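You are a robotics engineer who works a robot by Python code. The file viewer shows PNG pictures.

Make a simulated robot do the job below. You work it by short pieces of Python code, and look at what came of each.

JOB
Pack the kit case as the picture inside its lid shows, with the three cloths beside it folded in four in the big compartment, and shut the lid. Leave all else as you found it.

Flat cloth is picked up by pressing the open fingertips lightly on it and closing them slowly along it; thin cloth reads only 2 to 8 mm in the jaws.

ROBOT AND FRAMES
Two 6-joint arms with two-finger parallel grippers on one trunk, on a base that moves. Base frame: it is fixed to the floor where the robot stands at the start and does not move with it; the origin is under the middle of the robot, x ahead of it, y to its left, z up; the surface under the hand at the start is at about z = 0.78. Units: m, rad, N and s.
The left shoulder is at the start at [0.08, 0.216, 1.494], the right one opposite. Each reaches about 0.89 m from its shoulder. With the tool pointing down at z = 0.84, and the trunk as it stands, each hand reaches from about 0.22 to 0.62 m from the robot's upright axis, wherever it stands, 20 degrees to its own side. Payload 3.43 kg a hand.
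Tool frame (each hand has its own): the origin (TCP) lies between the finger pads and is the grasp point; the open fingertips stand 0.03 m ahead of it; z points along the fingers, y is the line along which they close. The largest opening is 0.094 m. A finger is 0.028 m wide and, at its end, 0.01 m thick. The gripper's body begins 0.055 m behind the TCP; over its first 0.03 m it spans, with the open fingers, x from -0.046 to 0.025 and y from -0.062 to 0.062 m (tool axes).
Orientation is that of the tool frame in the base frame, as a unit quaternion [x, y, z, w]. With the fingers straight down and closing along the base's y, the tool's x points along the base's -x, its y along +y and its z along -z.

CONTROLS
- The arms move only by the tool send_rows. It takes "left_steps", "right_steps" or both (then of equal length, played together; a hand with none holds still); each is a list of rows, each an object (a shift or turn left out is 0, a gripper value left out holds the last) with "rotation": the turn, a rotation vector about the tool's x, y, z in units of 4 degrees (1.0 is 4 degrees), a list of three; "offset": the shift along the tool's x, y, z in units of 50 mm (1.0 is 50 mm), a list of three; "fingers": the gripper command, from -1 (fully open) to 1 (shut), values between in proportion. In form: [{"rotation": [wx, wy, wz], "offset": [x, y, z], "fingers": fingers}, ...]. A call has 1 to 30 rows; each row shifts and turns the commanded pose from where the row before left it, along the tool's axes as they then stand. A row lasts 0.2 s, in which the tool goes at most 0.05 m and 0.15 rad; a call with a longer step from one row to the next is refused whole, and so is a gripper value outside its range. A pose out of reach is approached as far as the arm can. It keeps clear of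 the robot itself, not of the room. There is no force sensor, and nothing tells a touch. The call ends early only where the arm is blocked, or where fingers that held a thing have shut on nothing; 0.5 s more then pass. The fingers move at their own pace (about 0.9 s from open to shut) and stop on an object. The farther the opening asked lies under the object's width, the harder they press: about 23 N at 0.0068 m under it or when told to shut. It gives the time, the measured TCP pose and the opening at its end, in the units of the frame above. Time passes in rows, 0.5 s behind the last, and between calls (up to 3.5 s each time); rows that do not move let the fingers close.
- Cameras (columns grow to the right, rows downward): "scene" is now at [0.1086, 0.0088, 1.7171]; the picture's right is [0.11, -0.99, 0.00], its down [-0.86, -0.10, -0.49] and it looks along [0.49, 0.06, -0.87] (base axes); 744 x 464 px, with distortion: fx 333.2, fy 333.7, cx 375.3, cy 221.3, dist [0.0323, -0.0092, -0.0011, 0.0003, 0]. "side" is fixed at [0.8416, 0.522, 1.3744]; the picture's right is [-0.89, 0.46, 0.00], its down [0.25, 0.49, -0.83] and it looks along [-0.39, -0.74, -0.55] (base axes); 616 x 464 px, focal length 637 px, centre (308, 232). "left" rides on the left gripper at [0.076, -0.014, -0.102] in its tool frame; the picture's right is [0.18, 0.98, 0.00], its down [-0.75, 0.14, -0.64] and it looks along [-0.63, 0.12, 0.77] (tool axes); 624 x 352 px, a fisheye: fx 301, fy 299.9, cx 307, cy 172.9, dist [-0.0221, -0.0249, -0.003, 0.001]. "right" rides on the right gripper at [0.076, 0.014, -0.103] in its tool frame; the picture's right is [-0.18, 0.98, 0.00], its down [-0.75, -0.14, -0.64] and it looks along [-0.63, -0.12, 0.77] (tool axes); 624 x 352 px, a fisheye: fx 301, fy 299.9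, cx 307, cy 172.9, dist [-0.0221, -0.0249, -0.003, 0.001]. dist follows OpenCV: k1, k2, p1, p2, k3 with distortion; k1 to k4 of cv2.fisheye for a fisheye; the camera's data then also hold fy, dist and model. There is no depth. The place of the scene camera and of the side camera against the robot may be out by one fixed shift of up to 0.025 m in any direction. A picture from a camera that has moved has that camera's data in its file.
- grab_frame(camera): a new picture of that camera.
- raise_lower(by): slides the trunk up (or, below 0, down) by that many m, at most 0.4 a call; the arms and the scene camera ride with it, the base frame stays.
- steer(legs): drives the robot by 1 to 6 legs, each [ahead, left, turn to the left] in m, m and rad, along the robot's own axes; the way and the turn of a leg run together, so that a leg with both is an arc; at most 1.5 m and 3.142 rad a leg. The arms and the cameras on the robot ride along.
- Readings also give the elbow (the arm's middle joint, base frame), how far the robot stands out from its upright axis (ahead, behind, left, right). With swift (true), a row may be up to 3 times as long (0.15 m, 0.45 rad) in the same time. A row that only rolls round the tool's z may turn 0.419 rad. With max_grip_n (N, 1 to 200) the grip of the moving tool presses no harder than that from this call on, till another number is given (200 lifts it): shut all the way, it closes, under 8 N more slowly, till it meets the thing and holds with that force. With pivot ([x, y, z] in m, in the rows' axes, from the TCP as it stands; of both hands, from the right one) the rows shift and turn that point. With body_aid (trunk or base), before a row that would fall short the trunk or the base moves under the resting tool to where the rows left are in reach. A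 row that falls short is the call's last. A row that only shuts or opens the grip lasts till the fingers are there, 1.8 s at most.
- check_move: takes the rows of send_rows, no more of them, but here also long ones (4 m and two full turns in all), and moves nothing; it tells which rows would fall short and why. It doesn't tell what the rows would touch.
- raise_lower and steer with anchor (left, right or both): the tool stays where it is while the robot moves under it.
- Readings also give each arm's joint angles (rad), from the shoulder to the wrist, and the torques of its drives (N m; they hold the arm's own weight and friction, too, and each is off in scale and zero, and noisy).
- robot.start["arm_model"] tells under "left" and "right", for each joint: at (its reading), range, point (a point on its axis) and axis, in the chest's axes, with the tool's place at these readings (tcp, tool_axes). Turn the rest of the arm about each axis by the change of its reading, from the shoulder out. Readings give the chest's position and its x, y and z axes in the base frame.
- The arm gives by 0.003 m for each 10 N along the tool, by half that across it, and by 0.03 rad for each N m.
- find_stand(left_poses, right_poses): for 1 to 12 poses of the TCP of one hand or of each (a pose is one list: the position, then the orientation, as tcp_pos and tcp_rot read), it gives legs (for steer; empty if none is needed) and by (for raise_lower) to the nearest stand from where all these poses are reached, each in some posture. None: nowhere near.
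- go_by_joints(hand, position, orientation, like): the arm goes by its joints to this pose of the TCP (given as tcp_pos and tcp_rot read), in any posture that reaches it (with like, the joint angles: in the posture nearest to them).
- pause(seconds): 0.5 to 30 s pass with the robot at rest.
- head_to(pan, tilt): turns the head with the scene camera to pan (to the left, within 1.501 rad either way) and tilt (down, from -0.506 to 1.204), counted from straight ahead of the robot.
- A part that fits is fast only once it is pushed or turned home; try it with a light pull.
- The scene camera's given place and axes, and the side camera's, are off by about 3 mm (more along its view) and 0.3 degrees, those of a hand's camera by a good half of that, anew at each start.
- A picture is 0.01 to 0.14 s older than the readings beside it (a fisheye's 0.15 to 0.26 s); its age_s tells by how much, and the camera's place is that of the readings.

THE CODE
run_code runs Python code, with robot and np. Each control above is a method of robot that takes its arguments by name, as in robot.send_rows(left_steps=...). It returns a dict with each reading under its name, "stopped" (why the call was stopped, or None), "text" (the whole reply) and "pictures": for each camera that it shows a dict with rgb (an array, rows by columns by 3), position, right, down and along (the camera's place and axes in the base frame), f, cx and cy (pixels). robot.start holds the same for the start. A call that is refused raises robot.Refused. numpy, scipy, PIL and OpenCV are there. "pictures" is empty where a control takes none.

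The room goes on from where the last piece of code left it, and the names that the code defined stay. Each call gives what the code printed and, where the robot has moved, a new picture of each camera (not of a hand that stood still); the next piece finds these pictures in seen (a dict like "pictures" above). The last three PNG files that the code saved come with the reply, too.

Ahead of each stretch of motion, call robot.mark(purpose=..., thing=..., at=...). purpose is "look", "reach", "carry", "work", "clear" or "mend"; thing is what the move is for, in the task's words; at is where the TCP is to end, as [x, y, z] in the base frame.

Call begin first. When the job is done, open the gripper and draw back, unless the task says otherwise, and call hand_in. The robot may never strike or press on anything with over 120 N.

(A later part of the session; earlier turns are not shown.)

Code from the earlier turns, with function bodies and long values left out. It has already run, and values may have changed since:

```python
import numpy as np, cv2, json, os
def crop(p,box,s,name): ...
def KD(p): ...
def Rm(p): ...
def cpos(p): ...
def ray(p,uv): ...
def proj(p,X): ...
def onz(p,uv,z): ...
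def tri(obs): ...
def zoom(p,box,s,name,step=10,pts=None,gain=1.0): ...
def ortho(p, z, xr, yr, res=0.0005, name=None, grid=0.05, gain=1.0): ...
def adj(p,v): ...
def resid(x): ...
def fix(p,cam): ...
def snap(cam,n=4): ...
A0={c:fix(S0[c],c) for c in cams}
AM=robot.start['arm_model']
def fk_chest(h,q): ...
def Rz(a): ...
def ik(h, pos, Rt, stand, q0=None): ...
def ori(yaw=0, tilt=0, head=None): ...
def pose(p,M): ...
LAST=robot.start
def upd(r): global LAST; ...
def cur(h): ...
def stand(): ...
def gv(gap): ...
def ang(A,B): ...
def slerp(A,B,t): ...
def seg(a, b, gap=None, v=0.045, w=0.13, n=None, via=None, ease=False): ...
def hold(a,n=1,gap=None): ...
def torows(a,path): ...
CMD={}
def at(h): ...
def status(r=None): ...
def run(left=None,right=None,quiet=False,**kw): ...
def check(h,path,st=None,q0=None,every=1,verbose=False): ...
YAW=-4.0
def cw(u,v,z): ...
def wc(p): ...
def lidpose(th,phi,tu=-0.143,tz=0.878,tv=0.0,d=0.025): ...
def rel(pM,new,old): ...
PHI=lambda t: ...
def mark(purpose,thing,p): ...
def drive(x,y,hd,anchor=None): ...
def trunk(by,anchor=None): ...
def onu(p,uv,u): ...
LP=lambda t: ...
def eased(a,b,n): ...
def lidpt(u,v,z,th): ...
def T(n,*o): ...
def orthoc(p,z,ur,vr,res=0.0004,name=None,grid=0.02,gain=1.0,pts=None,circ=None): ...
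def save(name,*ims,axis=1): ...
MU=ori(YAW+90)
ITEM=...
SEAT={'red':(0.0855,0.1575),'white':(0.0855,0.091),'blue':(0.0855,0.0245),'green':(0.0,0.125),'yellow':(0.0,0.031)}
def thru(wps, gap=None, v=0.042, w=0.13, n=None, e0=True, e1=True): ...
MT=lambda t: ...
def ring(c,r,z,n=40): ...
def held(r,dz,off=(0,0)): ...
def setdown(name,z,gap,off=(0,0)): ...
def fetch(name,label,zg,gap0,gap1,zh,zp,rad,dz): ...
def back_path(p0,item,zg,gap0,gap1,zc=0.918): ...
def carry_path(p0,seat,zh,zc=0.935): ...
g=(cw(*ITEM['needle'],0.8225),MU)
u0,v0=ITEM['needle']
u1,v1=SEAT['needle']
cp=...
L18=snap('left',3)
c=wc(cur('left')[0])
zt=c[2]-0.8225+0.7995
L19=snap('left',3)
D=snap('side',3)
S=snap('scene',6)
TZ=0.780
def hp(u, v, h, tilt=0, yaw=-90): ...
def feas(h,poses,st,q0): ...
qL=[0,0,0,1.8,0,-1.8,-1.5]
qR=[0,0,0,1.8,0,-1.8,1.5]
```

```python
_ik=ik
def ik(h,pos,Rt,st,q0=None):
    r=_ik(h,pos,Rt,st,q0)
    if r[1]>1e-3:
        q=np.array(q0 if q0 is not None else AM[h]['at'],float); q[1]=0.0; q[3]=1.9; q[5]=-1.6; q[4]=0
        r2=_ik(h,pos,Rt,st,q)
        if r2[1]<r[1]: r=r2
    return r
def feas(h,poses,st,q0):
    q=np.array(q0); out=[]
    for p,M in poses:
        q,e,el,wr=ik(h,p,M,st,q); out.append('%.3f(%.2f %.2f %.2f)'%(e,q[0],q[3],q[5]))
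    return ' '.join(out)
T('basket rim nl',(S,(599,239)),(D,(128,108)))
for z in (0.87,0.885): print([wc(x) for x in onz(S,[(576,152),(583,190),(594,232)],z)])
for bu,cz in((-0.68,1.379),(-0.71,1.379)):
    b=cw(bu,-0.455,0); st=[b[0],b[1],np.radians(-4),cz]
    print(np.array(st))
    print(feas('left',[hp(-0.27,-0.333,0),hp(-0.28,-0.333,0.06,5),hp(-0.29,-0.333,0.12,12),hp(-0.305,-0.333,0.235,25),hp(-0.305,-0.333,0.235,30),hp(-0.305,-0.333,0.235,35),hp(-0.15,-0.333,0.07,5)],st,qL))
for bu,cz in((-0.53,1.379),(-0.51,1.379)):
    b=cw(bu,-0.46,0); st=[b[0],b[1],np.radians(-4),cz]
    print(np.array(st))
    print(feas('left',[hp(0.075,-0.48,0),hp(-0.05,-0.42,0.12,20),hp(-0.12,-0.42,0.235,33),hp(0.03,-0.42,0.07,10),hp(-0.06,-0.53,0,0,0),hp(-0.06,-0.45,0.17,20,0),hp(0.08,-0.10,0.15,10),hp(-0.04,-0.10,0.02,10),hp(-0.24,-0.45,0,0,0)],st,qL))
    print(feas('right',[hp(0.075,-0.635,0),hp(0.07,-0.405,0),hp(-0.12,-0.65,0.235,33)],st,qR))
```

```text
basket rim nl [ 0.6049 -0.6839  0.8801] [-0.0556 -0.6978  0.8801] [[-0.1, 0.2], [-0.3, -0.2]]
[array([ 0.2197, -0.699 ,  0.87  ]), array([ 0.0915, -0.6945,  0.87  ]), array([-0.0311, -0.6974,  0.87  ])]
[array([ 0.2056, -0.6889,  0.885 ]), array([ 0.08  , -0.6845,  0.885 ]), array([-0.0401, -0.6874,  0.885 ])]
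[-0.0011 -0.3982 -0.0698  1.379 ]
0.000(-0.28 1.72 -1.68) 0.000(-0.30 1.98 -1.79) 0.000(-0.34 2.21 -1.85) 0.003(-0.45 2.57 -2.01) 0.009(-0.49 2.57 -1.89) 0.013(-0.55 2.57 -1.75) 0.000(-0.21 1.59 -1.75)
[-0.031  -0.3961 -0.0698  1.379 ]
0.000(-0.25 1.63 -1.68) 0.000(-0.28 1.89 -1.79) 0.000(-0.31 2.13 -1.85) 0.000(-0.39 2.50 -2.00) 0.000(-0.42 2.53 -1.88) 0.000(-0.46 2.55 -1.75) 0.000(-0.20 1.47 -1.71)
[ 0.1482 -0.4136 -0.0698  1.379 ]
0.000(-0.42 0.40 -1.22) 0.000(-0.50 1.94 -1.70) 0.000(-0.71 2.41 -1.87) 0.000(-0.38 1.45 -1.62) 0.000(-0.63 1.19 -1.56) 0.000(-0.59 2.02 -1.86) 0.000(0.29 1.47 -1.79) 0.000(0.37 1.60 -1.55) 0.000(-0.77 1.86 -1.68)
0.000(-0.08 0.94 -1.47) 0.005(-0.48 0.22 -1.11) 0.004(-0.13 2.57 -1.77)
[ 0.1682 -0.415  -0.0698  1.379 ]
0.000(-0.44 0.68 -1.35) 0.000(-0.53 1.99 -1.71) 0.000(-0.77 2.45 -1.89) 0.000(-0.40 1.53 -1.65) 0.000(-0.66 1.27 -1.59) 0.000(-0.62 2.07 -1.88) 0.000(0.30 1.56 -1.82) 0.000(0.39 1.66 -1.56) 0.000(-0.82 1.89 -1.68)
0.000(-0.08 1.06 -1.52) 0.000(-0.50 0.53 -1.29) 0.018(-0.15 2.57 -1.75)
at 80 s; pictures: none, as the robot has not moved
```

```python
b=cw(-0.72,-0.455,0); STB=[b[0],b[1],np.radians(-4),1.379]
vL,vR=-0.333,-0.566
def both(f): return f(vL),f(vR)
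pre_l,pre_r=hp(-0.268,vL,0.125,10),hp(-0.27,vR,0.125,10)
CMD.clear(); a=at('left'); up=(a[0]+[0,0,0.04],a[1])
rl,rr=rel(pre_l,STB,stand()),rel(pre_r,STB,stand())
mid=(0.5*(up[0]+rl[0])+[0,0,0.02],ori(YAW,8,YAW))
pl=seg(a,up,n=2)+seg(up,mid,gap=0.036,w=0.145)+seg(mid,rl,w=0.145)
pr=thru([at('right'),rr],gap=0.036,n=len(pl))
check('left',pl); check('right',pr); print(wc(rl[0]),wc(rr[0]),len(pl))
print(robot.check_move(left_steps=torows(at('left'),pl),right_steps=torows(at('right'),pr))['text'])
key=[(-0.27,0,0),(-0.275,0.06,5),(-0.29,0.12,12),(-0.30,0.18,20),(-0.305,0.235,28),(-0.25,0.17,20),(-0.15,0.07,5),(-0.265,0.01,0)]
tl=[pl[1],pl[8],pl[15],pl[-1]]+[rel(hp(u,vL,h,t),STB,stand())+(None,) for u,h,t in key]
tr=[pr[1],pr[8],pr[15],pr[-1]]+[rel(hp(u,vR,h,t),STB,stand())+(None,) for u,h,t in key]
print(robot.check_move(left_steps=torows(at('left'),tl),right_steps=torows(at('right'),tr))['text'])
```

```text
left rows 24 worst 0.0000 qmin [-0.28  0.03  0.    1.7  -0.05 -1.97 -1.32] qmax [ 0.22  0.21  0.    2.04  0.   -1.9   1.34] elbow zmin 1.02 max dq 0.12
right rows 24 worst 0.0000 qmin [-0.31 -0.14  0.    2.03 -0.06 -1.95 -0.37] qmax [ 0.72  0.03  0.    2.26  0.09 -1.9   1.86] elbow zmin 1.01 max dq 0.11
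[-0.122  -0.1026  0.9344] [-0.1236 -0.3356  0.9344] 24
every row is in reach
every row is in reach
at 80 s; pictures: scene, side
```

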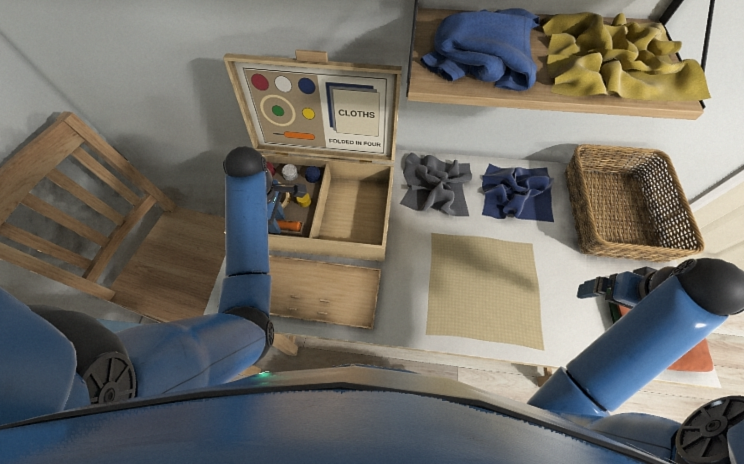

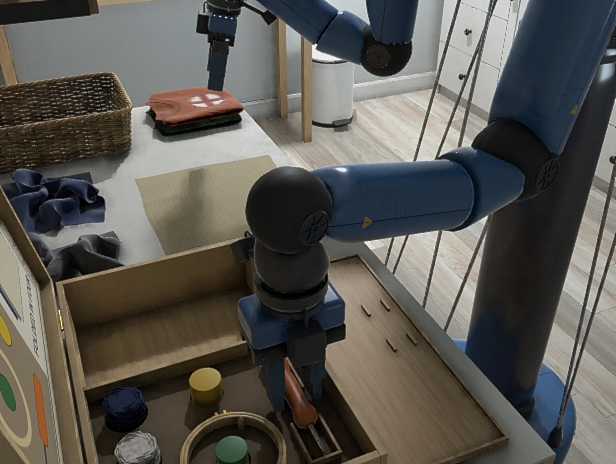

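```python
mark('reach','near corners of the beige cloth',hp(-0.268,vL,0)[0])
run(left=pl,right=pr,max_grip_n=200)
drive(*STB[:3])
CMD.clear()
run(left=thru([at('left'),hp(-0.268,vL,0.03)]),right=thru([at('right'),hp(-0.27,vR,0.03)]))
LA=snap('left',3); RA=snap('right',3); S=snap('scene'); D=snap('side')
save('a.png',orthoc(LA,0.781,(-0.34,-0.2),(-0.42,-0.28),0.0002,grid=0.01),orthoc(RA,0.781,(-0.34,-0.2),(-0.66,-0.52),0.0002,grid=0.01))
zoom(D,(50,300,390,464),4,'b.png',step=0,gain=1.5);
```

```text
left p=[ 0.5799 -0.0861  0.9336] gap=0.0363 q=[-0.274, 0.026, 0.0, 2.039, -0.059, -1.897, -1.323] tq=[-0.04, 11.34, 0.91, 9.96, 0.16, 0.58, -0.06] err=[-0.0002 -0.0006 -0.0008] 0.009
right p=[ 0.5619 -0.3176  0.9346] gap=0.0363 q=[-0.319, 0.031, 0.0, 2.035, -0.059, -1.895, 1.868] tq=[0.86, 8.83, 0.84, 4.24, 0.05, 0.35, -0.19] err=[-0.0004  0.0003  0.0002] 0.006
stand [0.1261, -0.1769, -0.068, 1.379] t 85.2 stopped None
left p=[ 0.4148 -0.3039  0.9339] gap=0.0363 q=[-0.269, 0.026, 0.0, 2.039, -0.052, -1.892, -1.319] tq=[0.64, 10.05, 0.56, 10.17, 0.03, 0.41, -0.06]
right p=[ 0.3967 -0.5355  0.9345] gap=0.0363 q=[-0.318, 0.031, 0.0, 2.035, -0.059, -1.894, 1.868] tq=[0.59, 9.09, 0.81, 4.41, -0.02, 0.28, -0.15]
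stand [-0.0405, -0.3966, -0.066, 1.379] t 88.0 stopped None
left p=[ 0.419  -0.3045  0.8401] gap=0.0363 q=[-0.241, 0.075, 0.0, 1.691, 0.003, -1.766, -1.326] tq=[0.29, 10.95, 0.72, 10.6, 0.2, 0.21, -0.11] err=[0.0006 0.0007 0.0001] 0.007
right p=[ 0.4002 -0.537   0.84  ] gap=0.0363 q=[-0.281, 0.077, 0.0, 1.688, 0.0, -1.766, 1.854] tq=[0.31, 9.61, 0.75, 4.8, 0.0, 0.09, -0.13] err=[ 0.      0.0005 -0.    ] 0.002
stand [-0.0405, -0.3965, -0.066, 1.379] t 89.2 stopped None
at 89 s; pictures: scene, right, left, side, a.png, b.png
```

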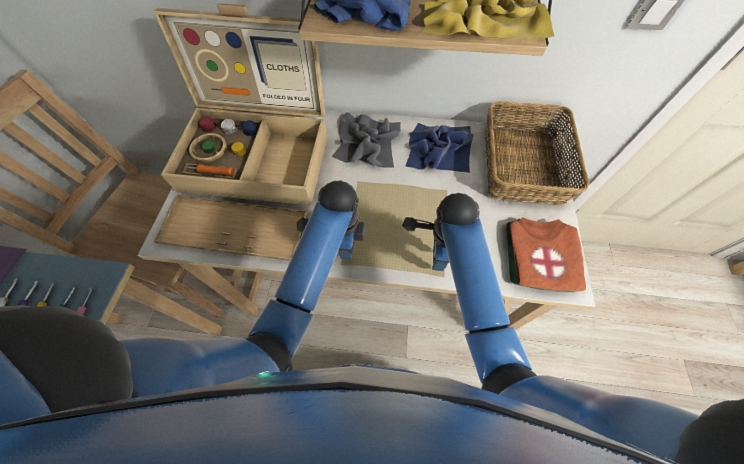

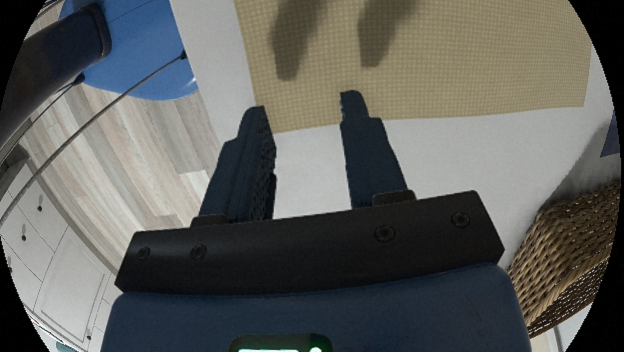

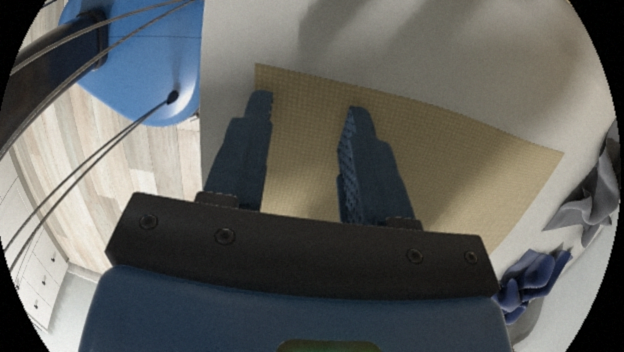

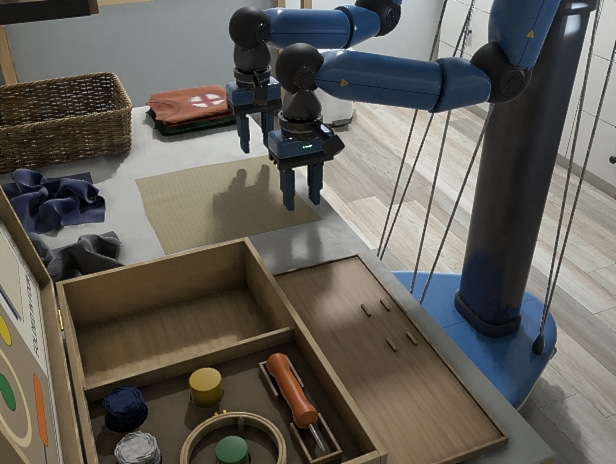

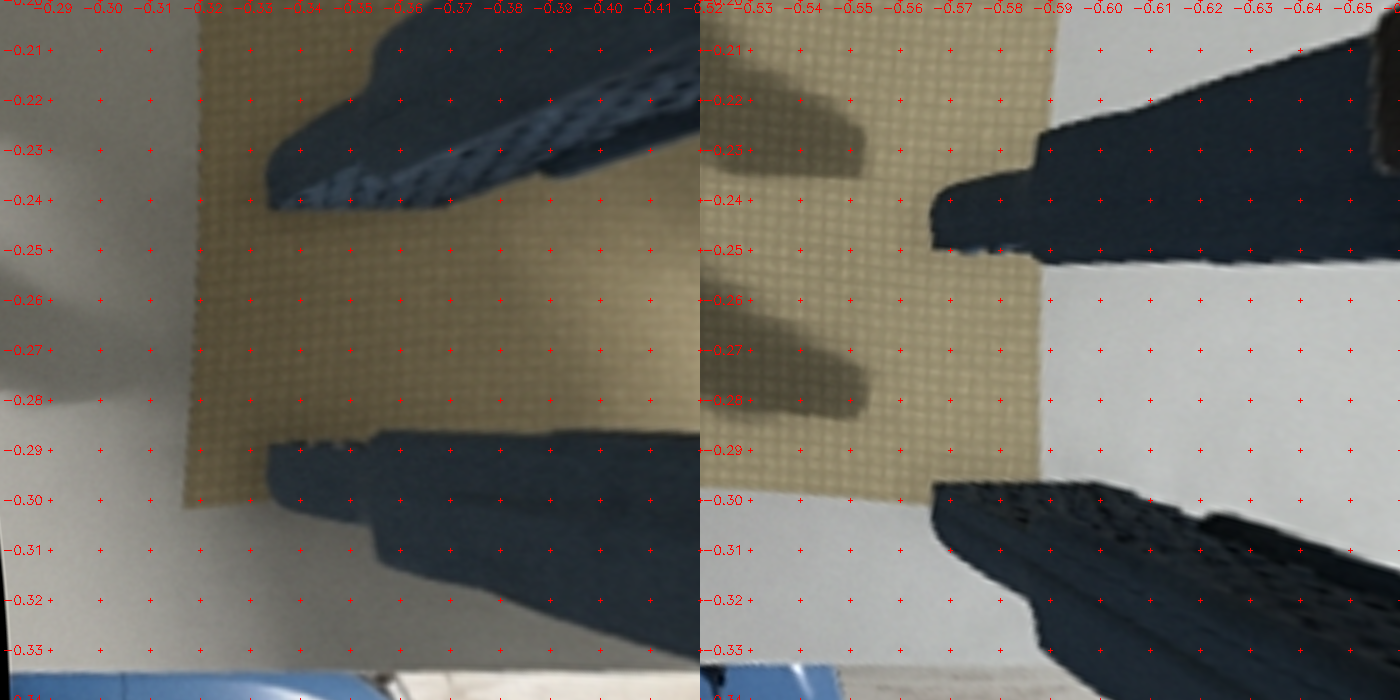

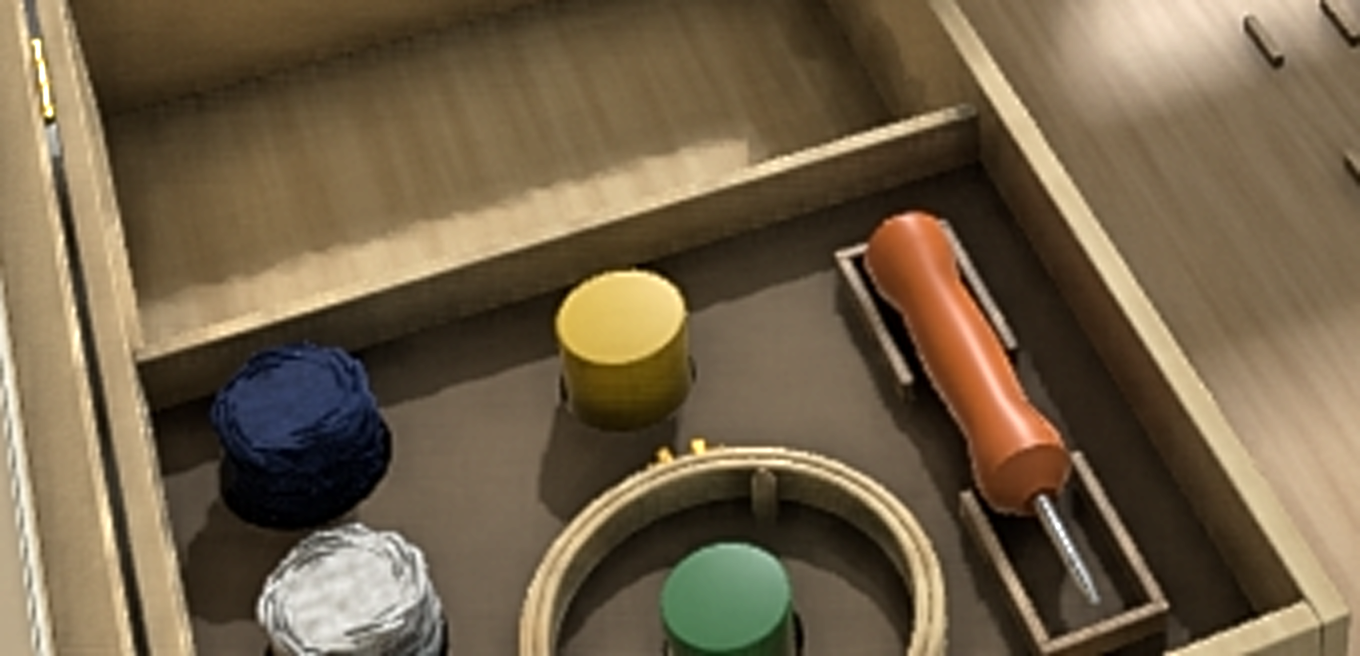

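```python
T('NL',(LA,(255,63.3)),(D,(322.3,219.6)))
T('FR',(RA,(583.5,106.5)),(D,(133.7,178.7)),(A0['right'],(116.8,181.5)))
CMD.clear(); vL,vR=-0.335,-0.569
gl,gr=hp(-0.272,vL,-0.001),hp(-0.272,vR,-0.001)
run(left=thru([at('left'),gl],v=0.012),right=thru([at('right'),gr],v=0.012))
```

```text
NL [ 0.3866 -0.2881  0.7792] [-0.3009 -0.3181  0.7792] [[0.9, 0.7], [0.4, 0.0]]
FR [ 0.6362 -0.5784  0.7826] [-0.0317 -0.5903  0.7826] [[-1.1, -1.7], [-0.2, -0.3], [-0.3, 0.6]]
left p=[ 0.415  -0.307   0.8113] gap=0.0363 q=[-0.257, 0.063, 0.0, 1.611, -0.007, -1.674, -1.323] tq=[-0.83, 8.42, 0.65, 7.9, 0.4, 0.15, -0.06] err=[ 0.0007 -0.0001  0.0023] 0.007
right p=[ 0.3987 -0.5399  0.8114] gap=0.0363 q=[-0.274, 0.068, 0.0, 1.606, -0.002, -1.672, 1.847] tq=[0.45, 7.22, 0.84, 2.99, 0.12, -0.05, -0.16] err=[0.0007 0.0004 0.0024] 0.002
stand [-0.0405, -0.3965, -0.066, 1.3792] t 90.5 stopped None
at 91 s; pictures: scene, right, left, side
```

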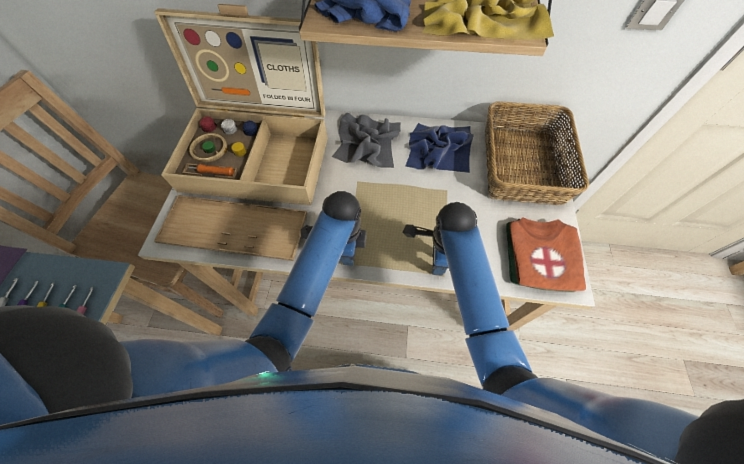

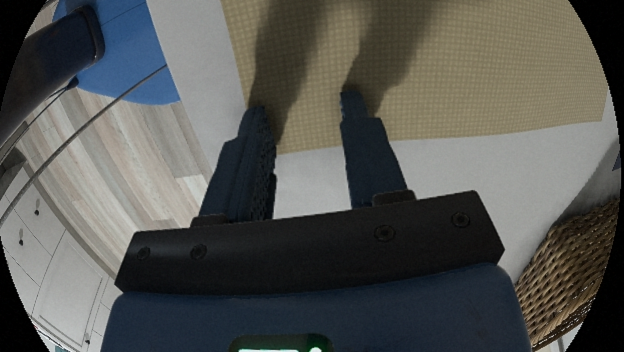

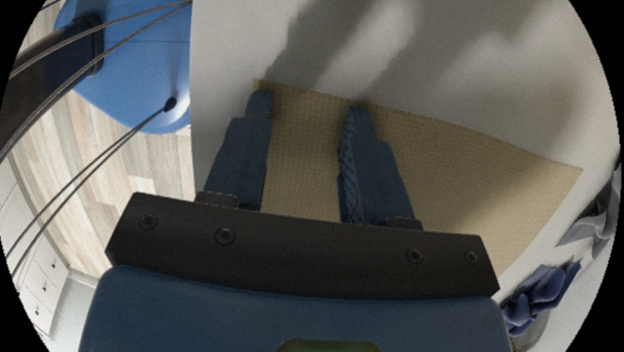

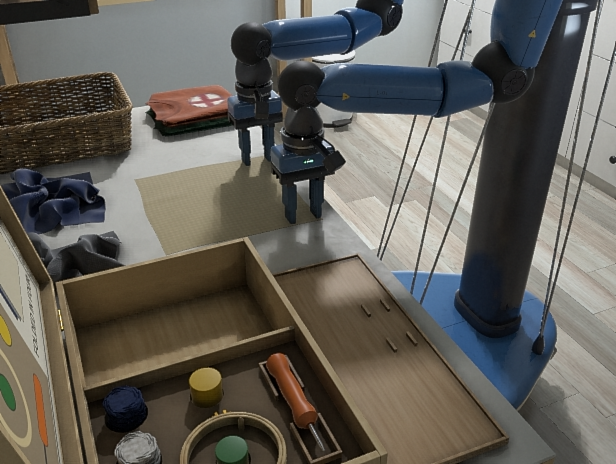

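```python
def closing(g,g0=0.036,step=0.0058):
    gs=list(np.arange(g0-step,0.0115,-step)); return [(g[0],g[1],x) for x in gs]+[(g[0],g[1],0.0)]
mark('work','pinch the near corners of the beige cloth',gl[0])
run(left=closing(gl),right=closing(gr))
LA=snap('left',2); RA=snap('right',2)
save('a.png',zoom(LA,(200,30,420,200),3.5,None,step=20,gain=1.6),zoom(RA,(200,30,420,200),3.5,None,step=20,gain=1.6))
```

```text
left p=[ 0.4139 -0.3069  0.8113] gap=0.0026 q=[-0.253, 0.061, 0.0, 1.614, 0.0, -1.676, -1.326] tq=[0.93, 9.83, 0.77, 8.38, -0.08, 0.18, -0.07] err=[-0.0004  0.      0.0023] 0.006
right p=[ 0.3982 -0.5397  0.8114] gap=0.0026 q=[-0.274, 0.068, 0.0, 1.607, 0.0, -1.674, 1.847] tq=[0.87, 8.57, 0.69, 3.21, -0.1, 0.26, -0.18] err=[0.0002 0.0006 0.0024] 0.003
stand [-0.0405, -0.3965, -0.066, 1.379] t 97.5 stopped None
at 98 s; pictures: scene, right, left, side, a.png
```

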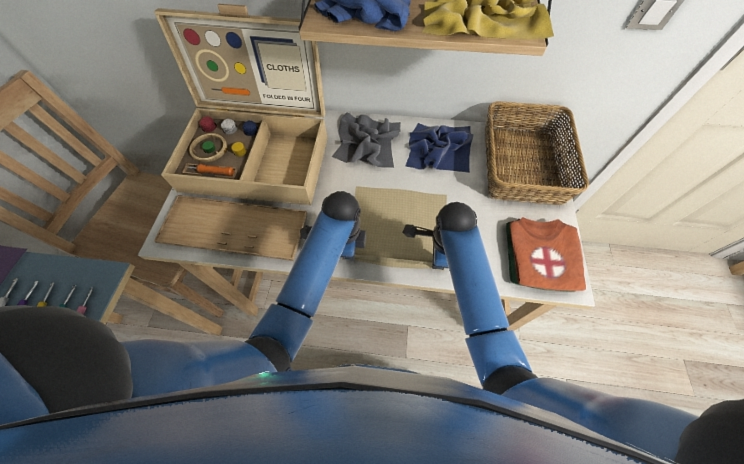

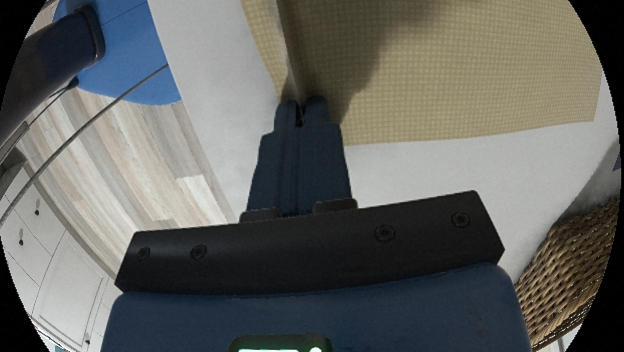

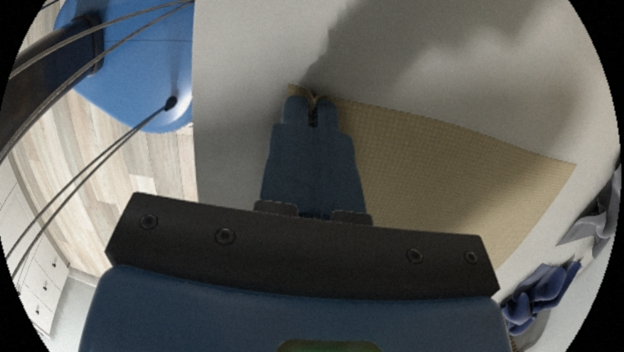

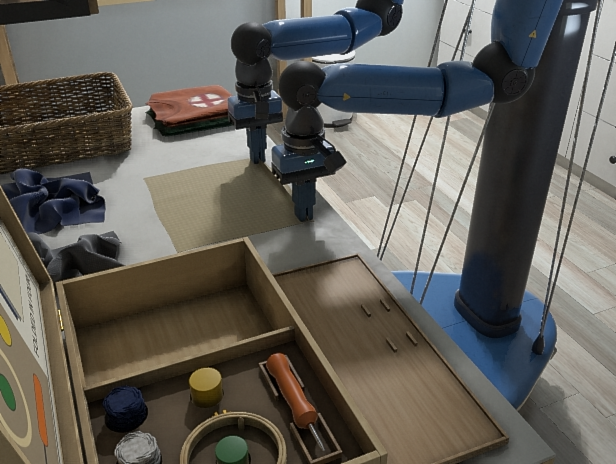

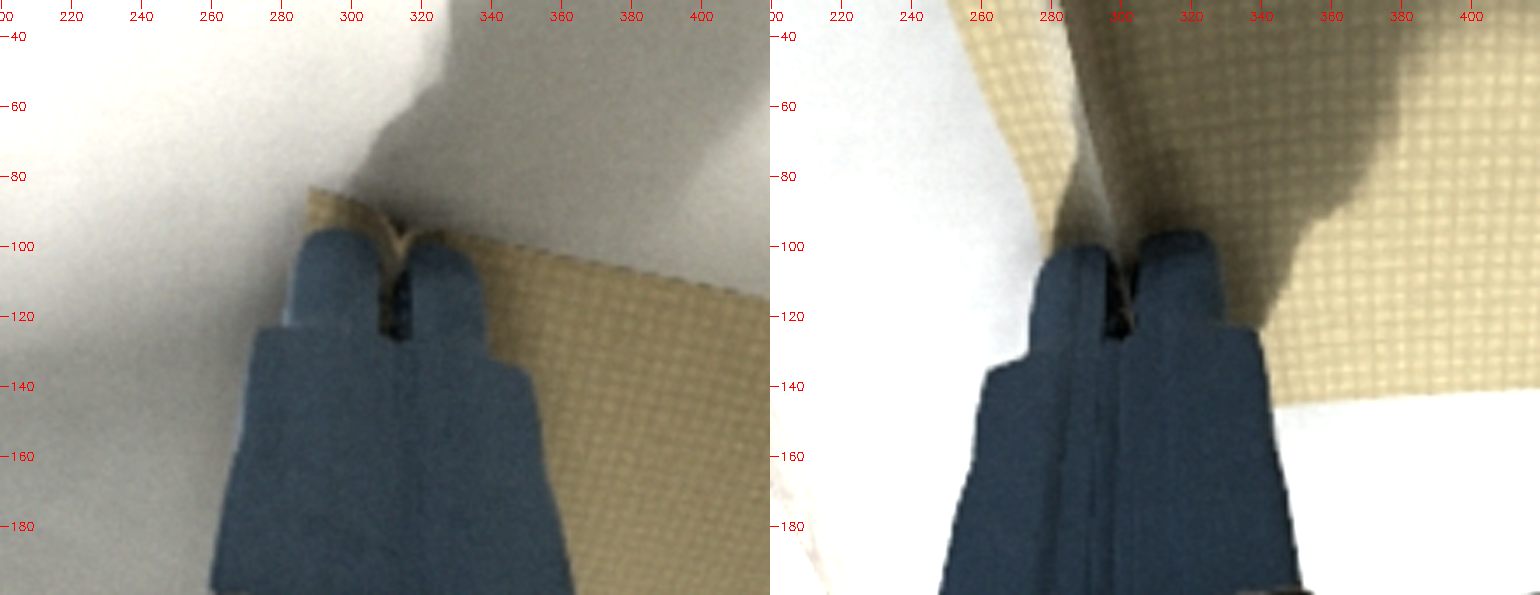

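```python
def pair(keys,vl,vr,v=0.035,gap=None,**kw):
    vl=np.broadcast_to(vl,len(keys)); vr=np.broadcast_to(vr,len(keys))
    wl=[at('left')]+[hp(u,a,h,t) for (u,h,t),a in zip(keys,vl)]; wr=[at('right')]+[hp(u,a,h,t) for (u,h,t),a in zip(keys,vr)]
    n=max(len(thru(wl,v=v,**kw)),len(thru(wr,v=v,**kw)))
    return thru(wl,gap=gap,v=v,n=n,**kw),thru(wr,gap=gap,v=v,n=n,**kw)
pl,pr=pair([(-0.274,0.05,4),(-0.288,0.13,14),(-0.30,0.19,22),(-0.305,0.233,29)],vL,vR,v=0.03)
check('left',pl); check('right',pr)
mark('work','lift the beige cloth to fold it',pl[-1][0])
run(left=pl,right=pr)
D=snap('side',3); S=snap('scene',3)
zoom(D,(150,40,400,280),4,'a.png',step=20,gain=1.2); zoom(S,(320,170,480,300),6,'b.png',step=20);
```

```text
left rows 10 worst 0.0000 qmin [-0.41 -0.12  0.    1.67 -0.2  -1.9  -1.32] qmax [-0.26  0.05  0.    2.49 -0.   -1.7  -1.28] elbow zmin 1.01 max dq 0.11
right rows 10 worst 0.0000 qmin [-0.43 -0.11  0.    1.67 -0.22 -1.9   1.85] qmax [-0.27  0.06  0.    2.49 -0.01 -1.7   1.89] elbow zmin 1.01 max dq 0.11
left p=[ 0.3649 -0.304   1.0388] gap=0.0022 q=[-0.415, -0.126, 0.0, 2.503, -0.213, -1.901, -1.279] tq=[0.16, 6.61, 0.52, 9.76, -0.11, 0.82, -0.05] err=[-0.002  -0.0004 -0.0004] 0.007
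right p=[ 0.3507 -0.5375  1.0392] gap=0.0026 q=[-0.435, -0.113, 0.0, 2.492, -0.216, -1.906, 1.885] tq=[0.86, 6.0, 0.79, 3.84, -0.3, 0.55, -0.15] err=[ 0.0002 -0.0005 -0.    ] 0.003
stand [-0.0405, -0.3965, -0.066, 1.3789] t 100.7 stopped None
at 101 s; pictures: scene, right, left, side, a.png, b.png
```

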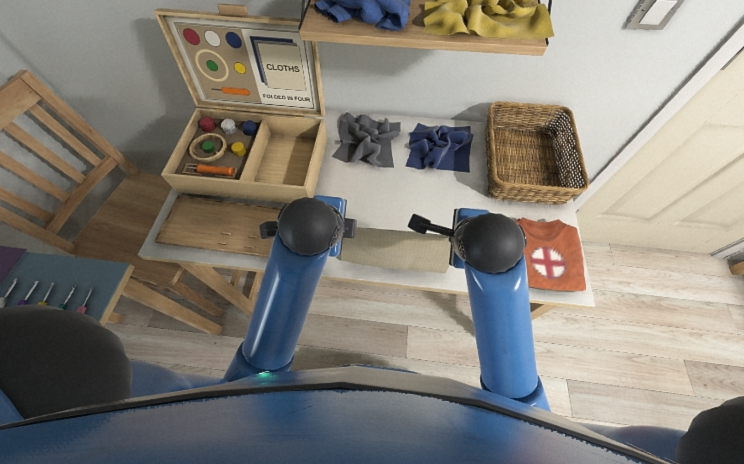

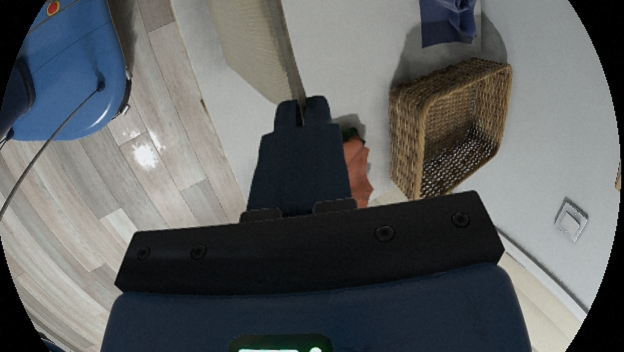

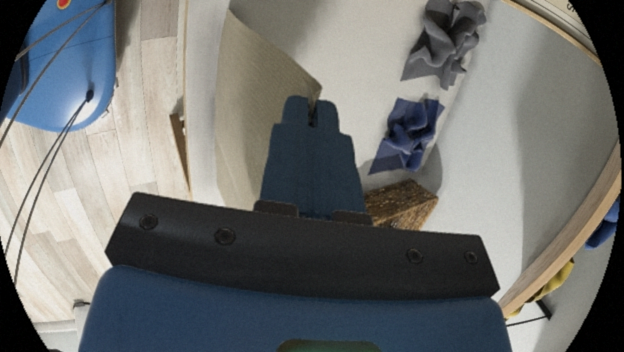

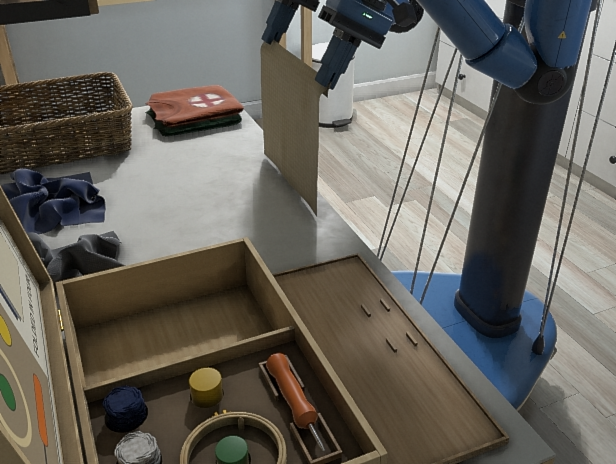

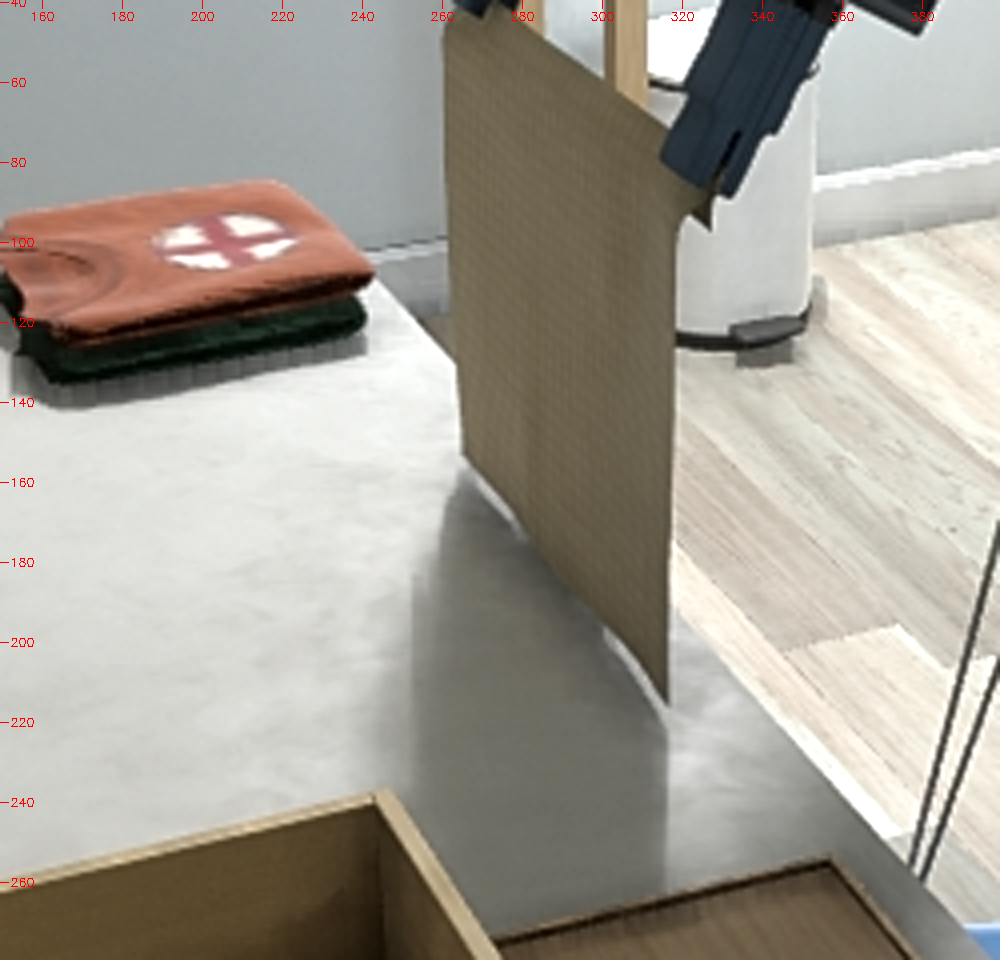

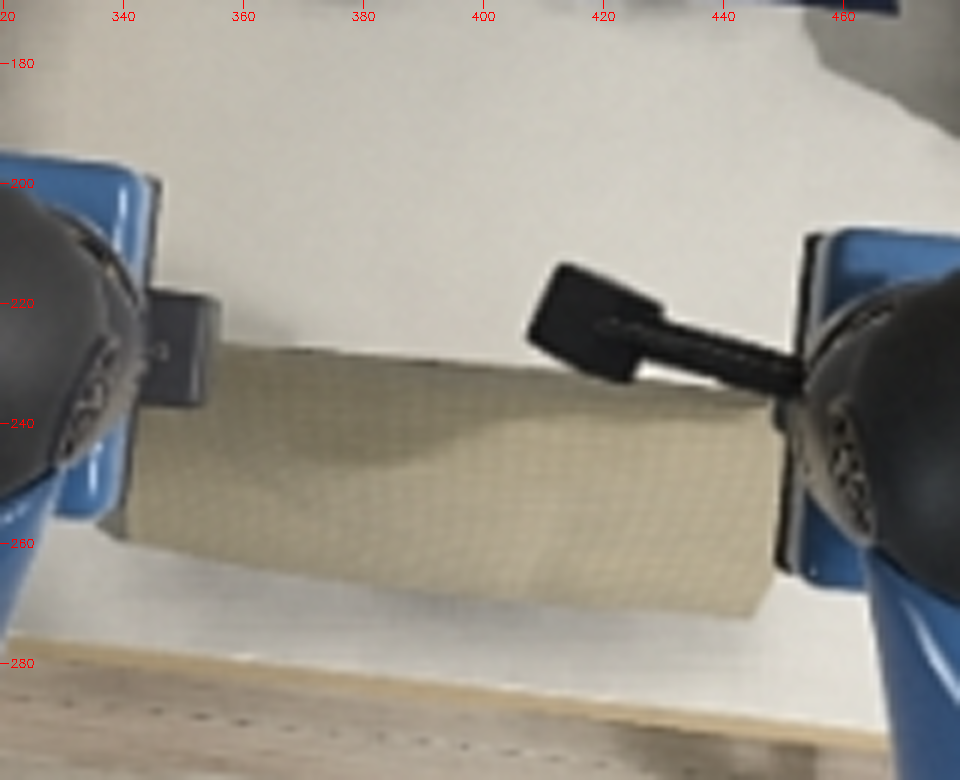

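```python
LA=snap('left',2); RA=snap('right',2)
T('bl',(D,(316.5,216.5)),(LA,(229.5,8.5)),(S,(340,259)))
T('br',(D,(265,153)),(S,(445,272.5)),(RA,(223.5,60)))
```

```text
bl [ 0.3998 -0.2873  0.7908] [-0.2879 -0.3165  0.7908] [[-0.3, -0.6], [1.1, -1.5], [0.4, 0.7]]
br [ 0.3752 -0.5537  0.7871] [-0.2938 -0.5839  0.7871] [[-0.5, -0.3], [-1.0, 0.8], [1.5, 0.9]]
at 101 s; pictures: none, as the robot has not moved
```

```python
pl,pr=pair([(-0.302,0.226,28),(-0.28,0.213,26),(-0.22,0.157,18),(-0.135,0.078,4)],vL,vR,v=0.02)
mark('work','lay down the lower half of the beige cloth',pl[-1][0])
run(left=pl,right=pr)
D=snap('side',3); S=snap('scene',3); LA=snap('left',2); RA=snap('right',2)
zoom(D,(130,80,380,280),4,'a.png',step=20,gain=1.3)
save('b.png',orthoc(S,0.781,(-0.35,-0.05),(-0.65,-0.25),0.0005,grid=0.02),orthoc(D,0.781,(-0.35,-0.05),(-0.65,-0.25),0.0005,grid=0.02,gain=1.3))
```

```text
left p=[ 0.5472 -0.317   0.888 ] gap=0.0022 q=[-0.195, 0.405, 0.0, 1.384, -0.014, -1.719, -1.386] tq=[0.54, 16.99, 0.86, 10.47, 0.06, 0.27, -0.04] err=[-0.0017 -0.0007  0.0001] 0.005
right p=[ 0.533  -0.55    0.8881] gap=0.0022 q=[-0.208, 0.414, 0.0, 1.37, -0.016, -1.717, 1.777] tq=[0.78, 15.19, 0.8, 4.88, -0.06, 0.07, -0.17] err=[ 0.0005 -0.0002  0.0002] 0.003
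stand [-0.0405, -0.3965, -0.066, 1.3789] t 104.3 stopped None
at 104 s; pictures: scene, right, left, side, a.png, b.png
```

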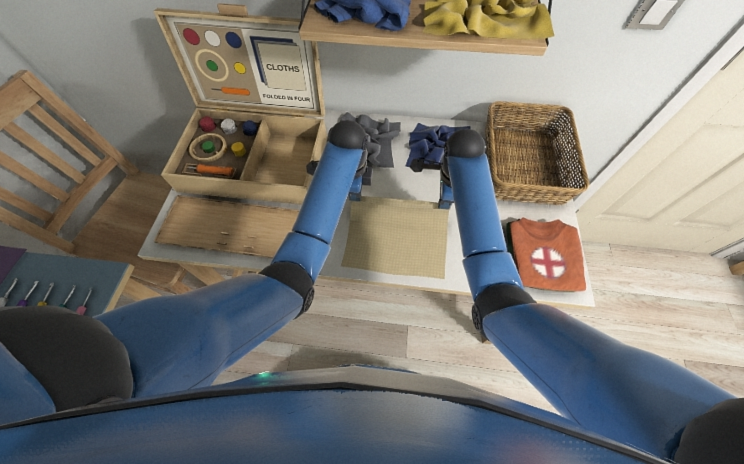

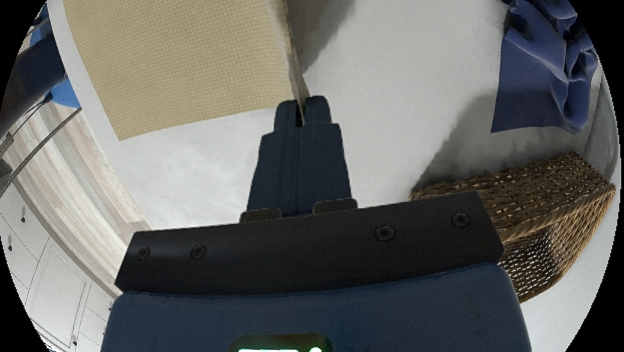

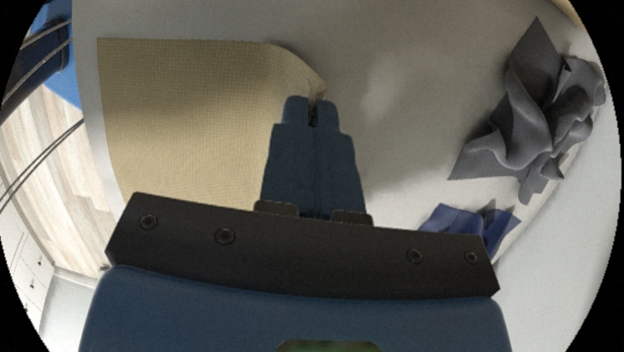

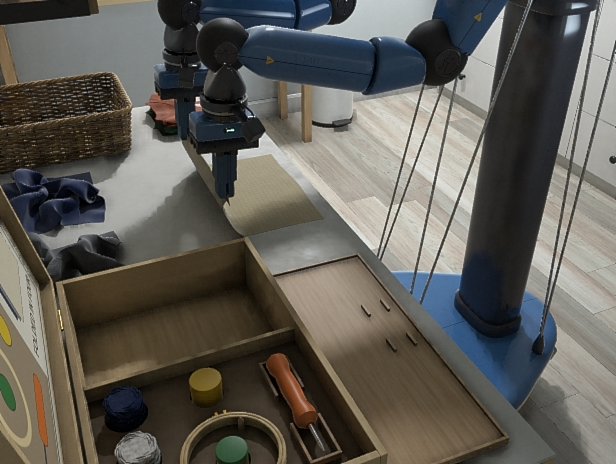

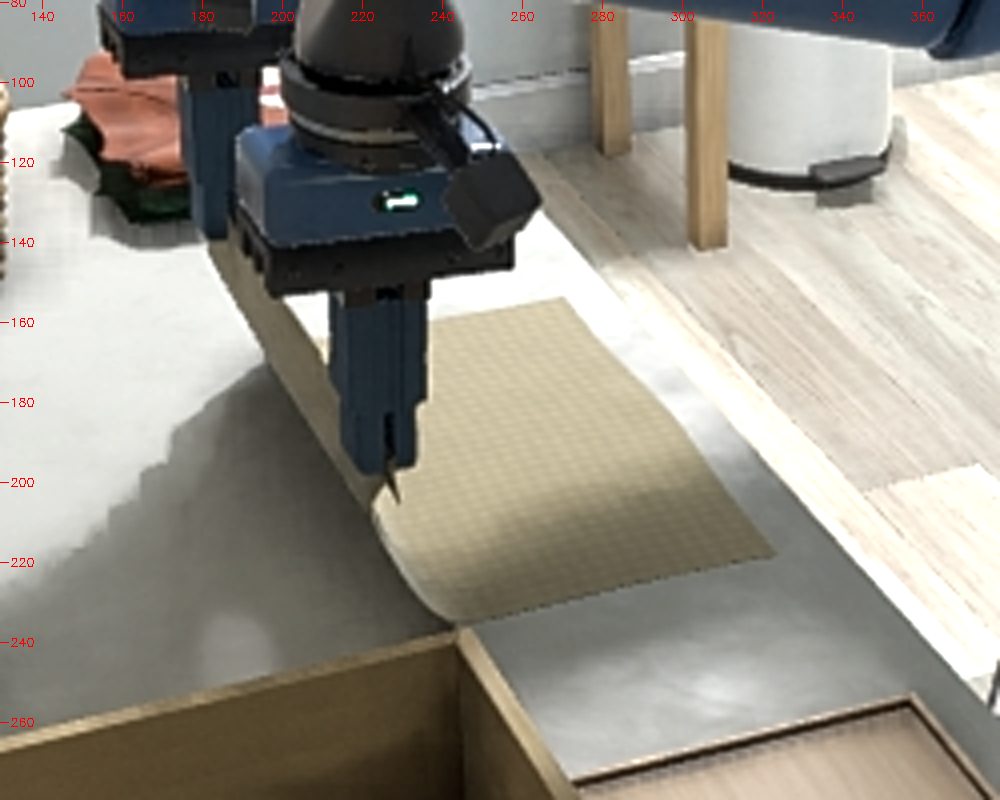

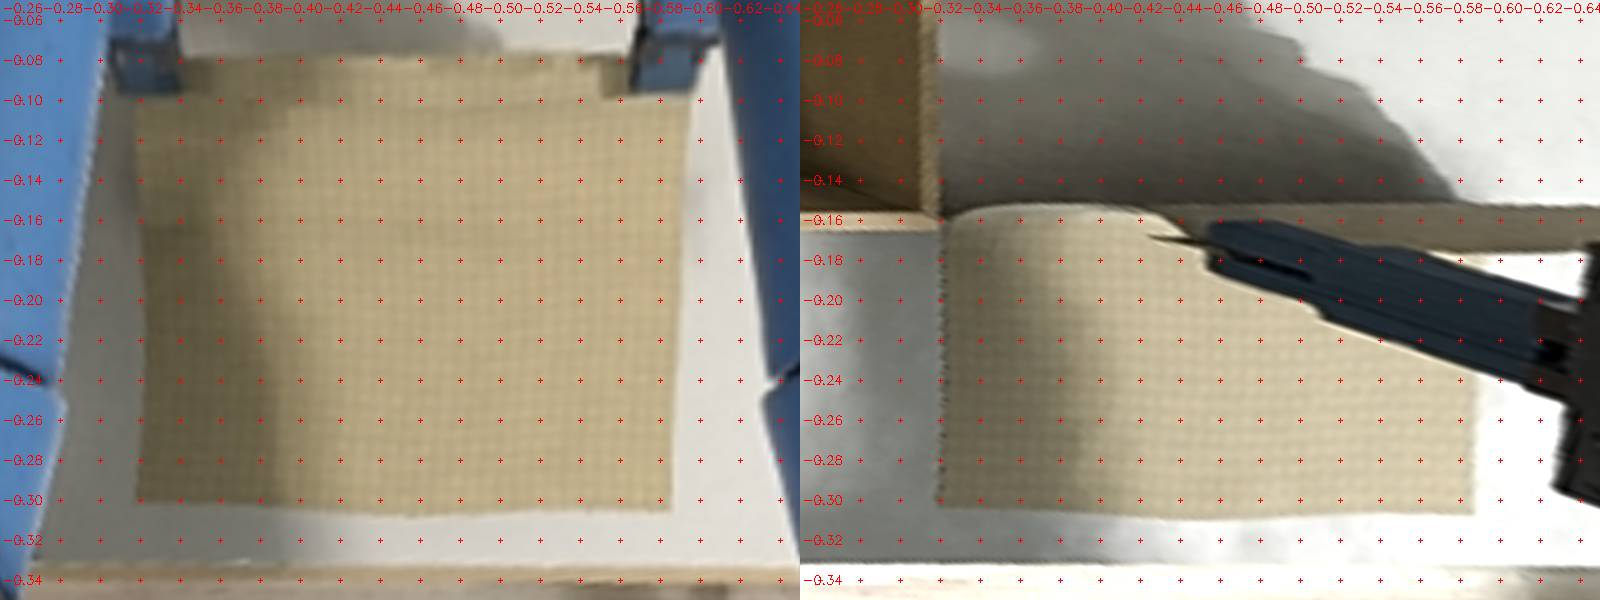

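```python
def pair2(kl,kr,v=0.025,gap=None,**kw):
    wl=[at('left')]+[hp(*k) for k in kl]; wr=[at('right')]+[hp(*k) for k in kr]
    n=max(len(thru(wl,v=v,**kw)),len(thru(wr,v=v,**kw)))
    return thru(wl,gap=gap,v=v,n=n,**kw),thru(wr,gap=gap,v=v,n=n,**kw)
pl,pr=pair2([(-0.17,vL,0.078,0),(-0.215,vL,0.052,0),(-0.257,vL,0.014,0)],[(-0.171,vR,0.078,0),(-0.217,vR,0.052,0),(-0.26,vR,0.014,0)],v=0.02)
mark('work','fold the beige cloth in half',pl[-1][0])
run(left=pl,right=pr)
LA=snap('left',2); RA=snap('right',2); D=snap('side',2)
save('a.png',zoom(LA,(200,20,460,200),3,None,step=20,gain=1.6),zoom(RA,(180,0,440,180),3,None,step=20,gain=1.3))
zoom(D,(200,130,340,250),7,'b.png',step=20,gain=1.5);
```

```text
left p=[ 0.4289 -0.308   0.8241] gap=0.0022 q=[-0.244, 0.098, 0.0, 1.611, -0.002, -1.703, -1.333] tq=[0.89, 12.69, 0.48, 9.56, 0.17, 0.1, -0.01] err=[-0.0004 -0.      0.0001] 0.008
right p=[ 0.4108 -0.5411  0.8239] gap=0.0022 q=[-0.262, 0.099, 0.0, 1.609, 0.003, -1.707, 1.836] tq=[0.79, 10.64, 0.7, 4.59, -0.03, 0.05, -0.17] err=[ 0.0009  0.0001 -0.0001] 0.003
stand [-0.0405, -0.3965, -0.066, 1.379] t 107.0 stopped None
at 107 s; pictures: scene, right, left, side, a.png, b.png
```

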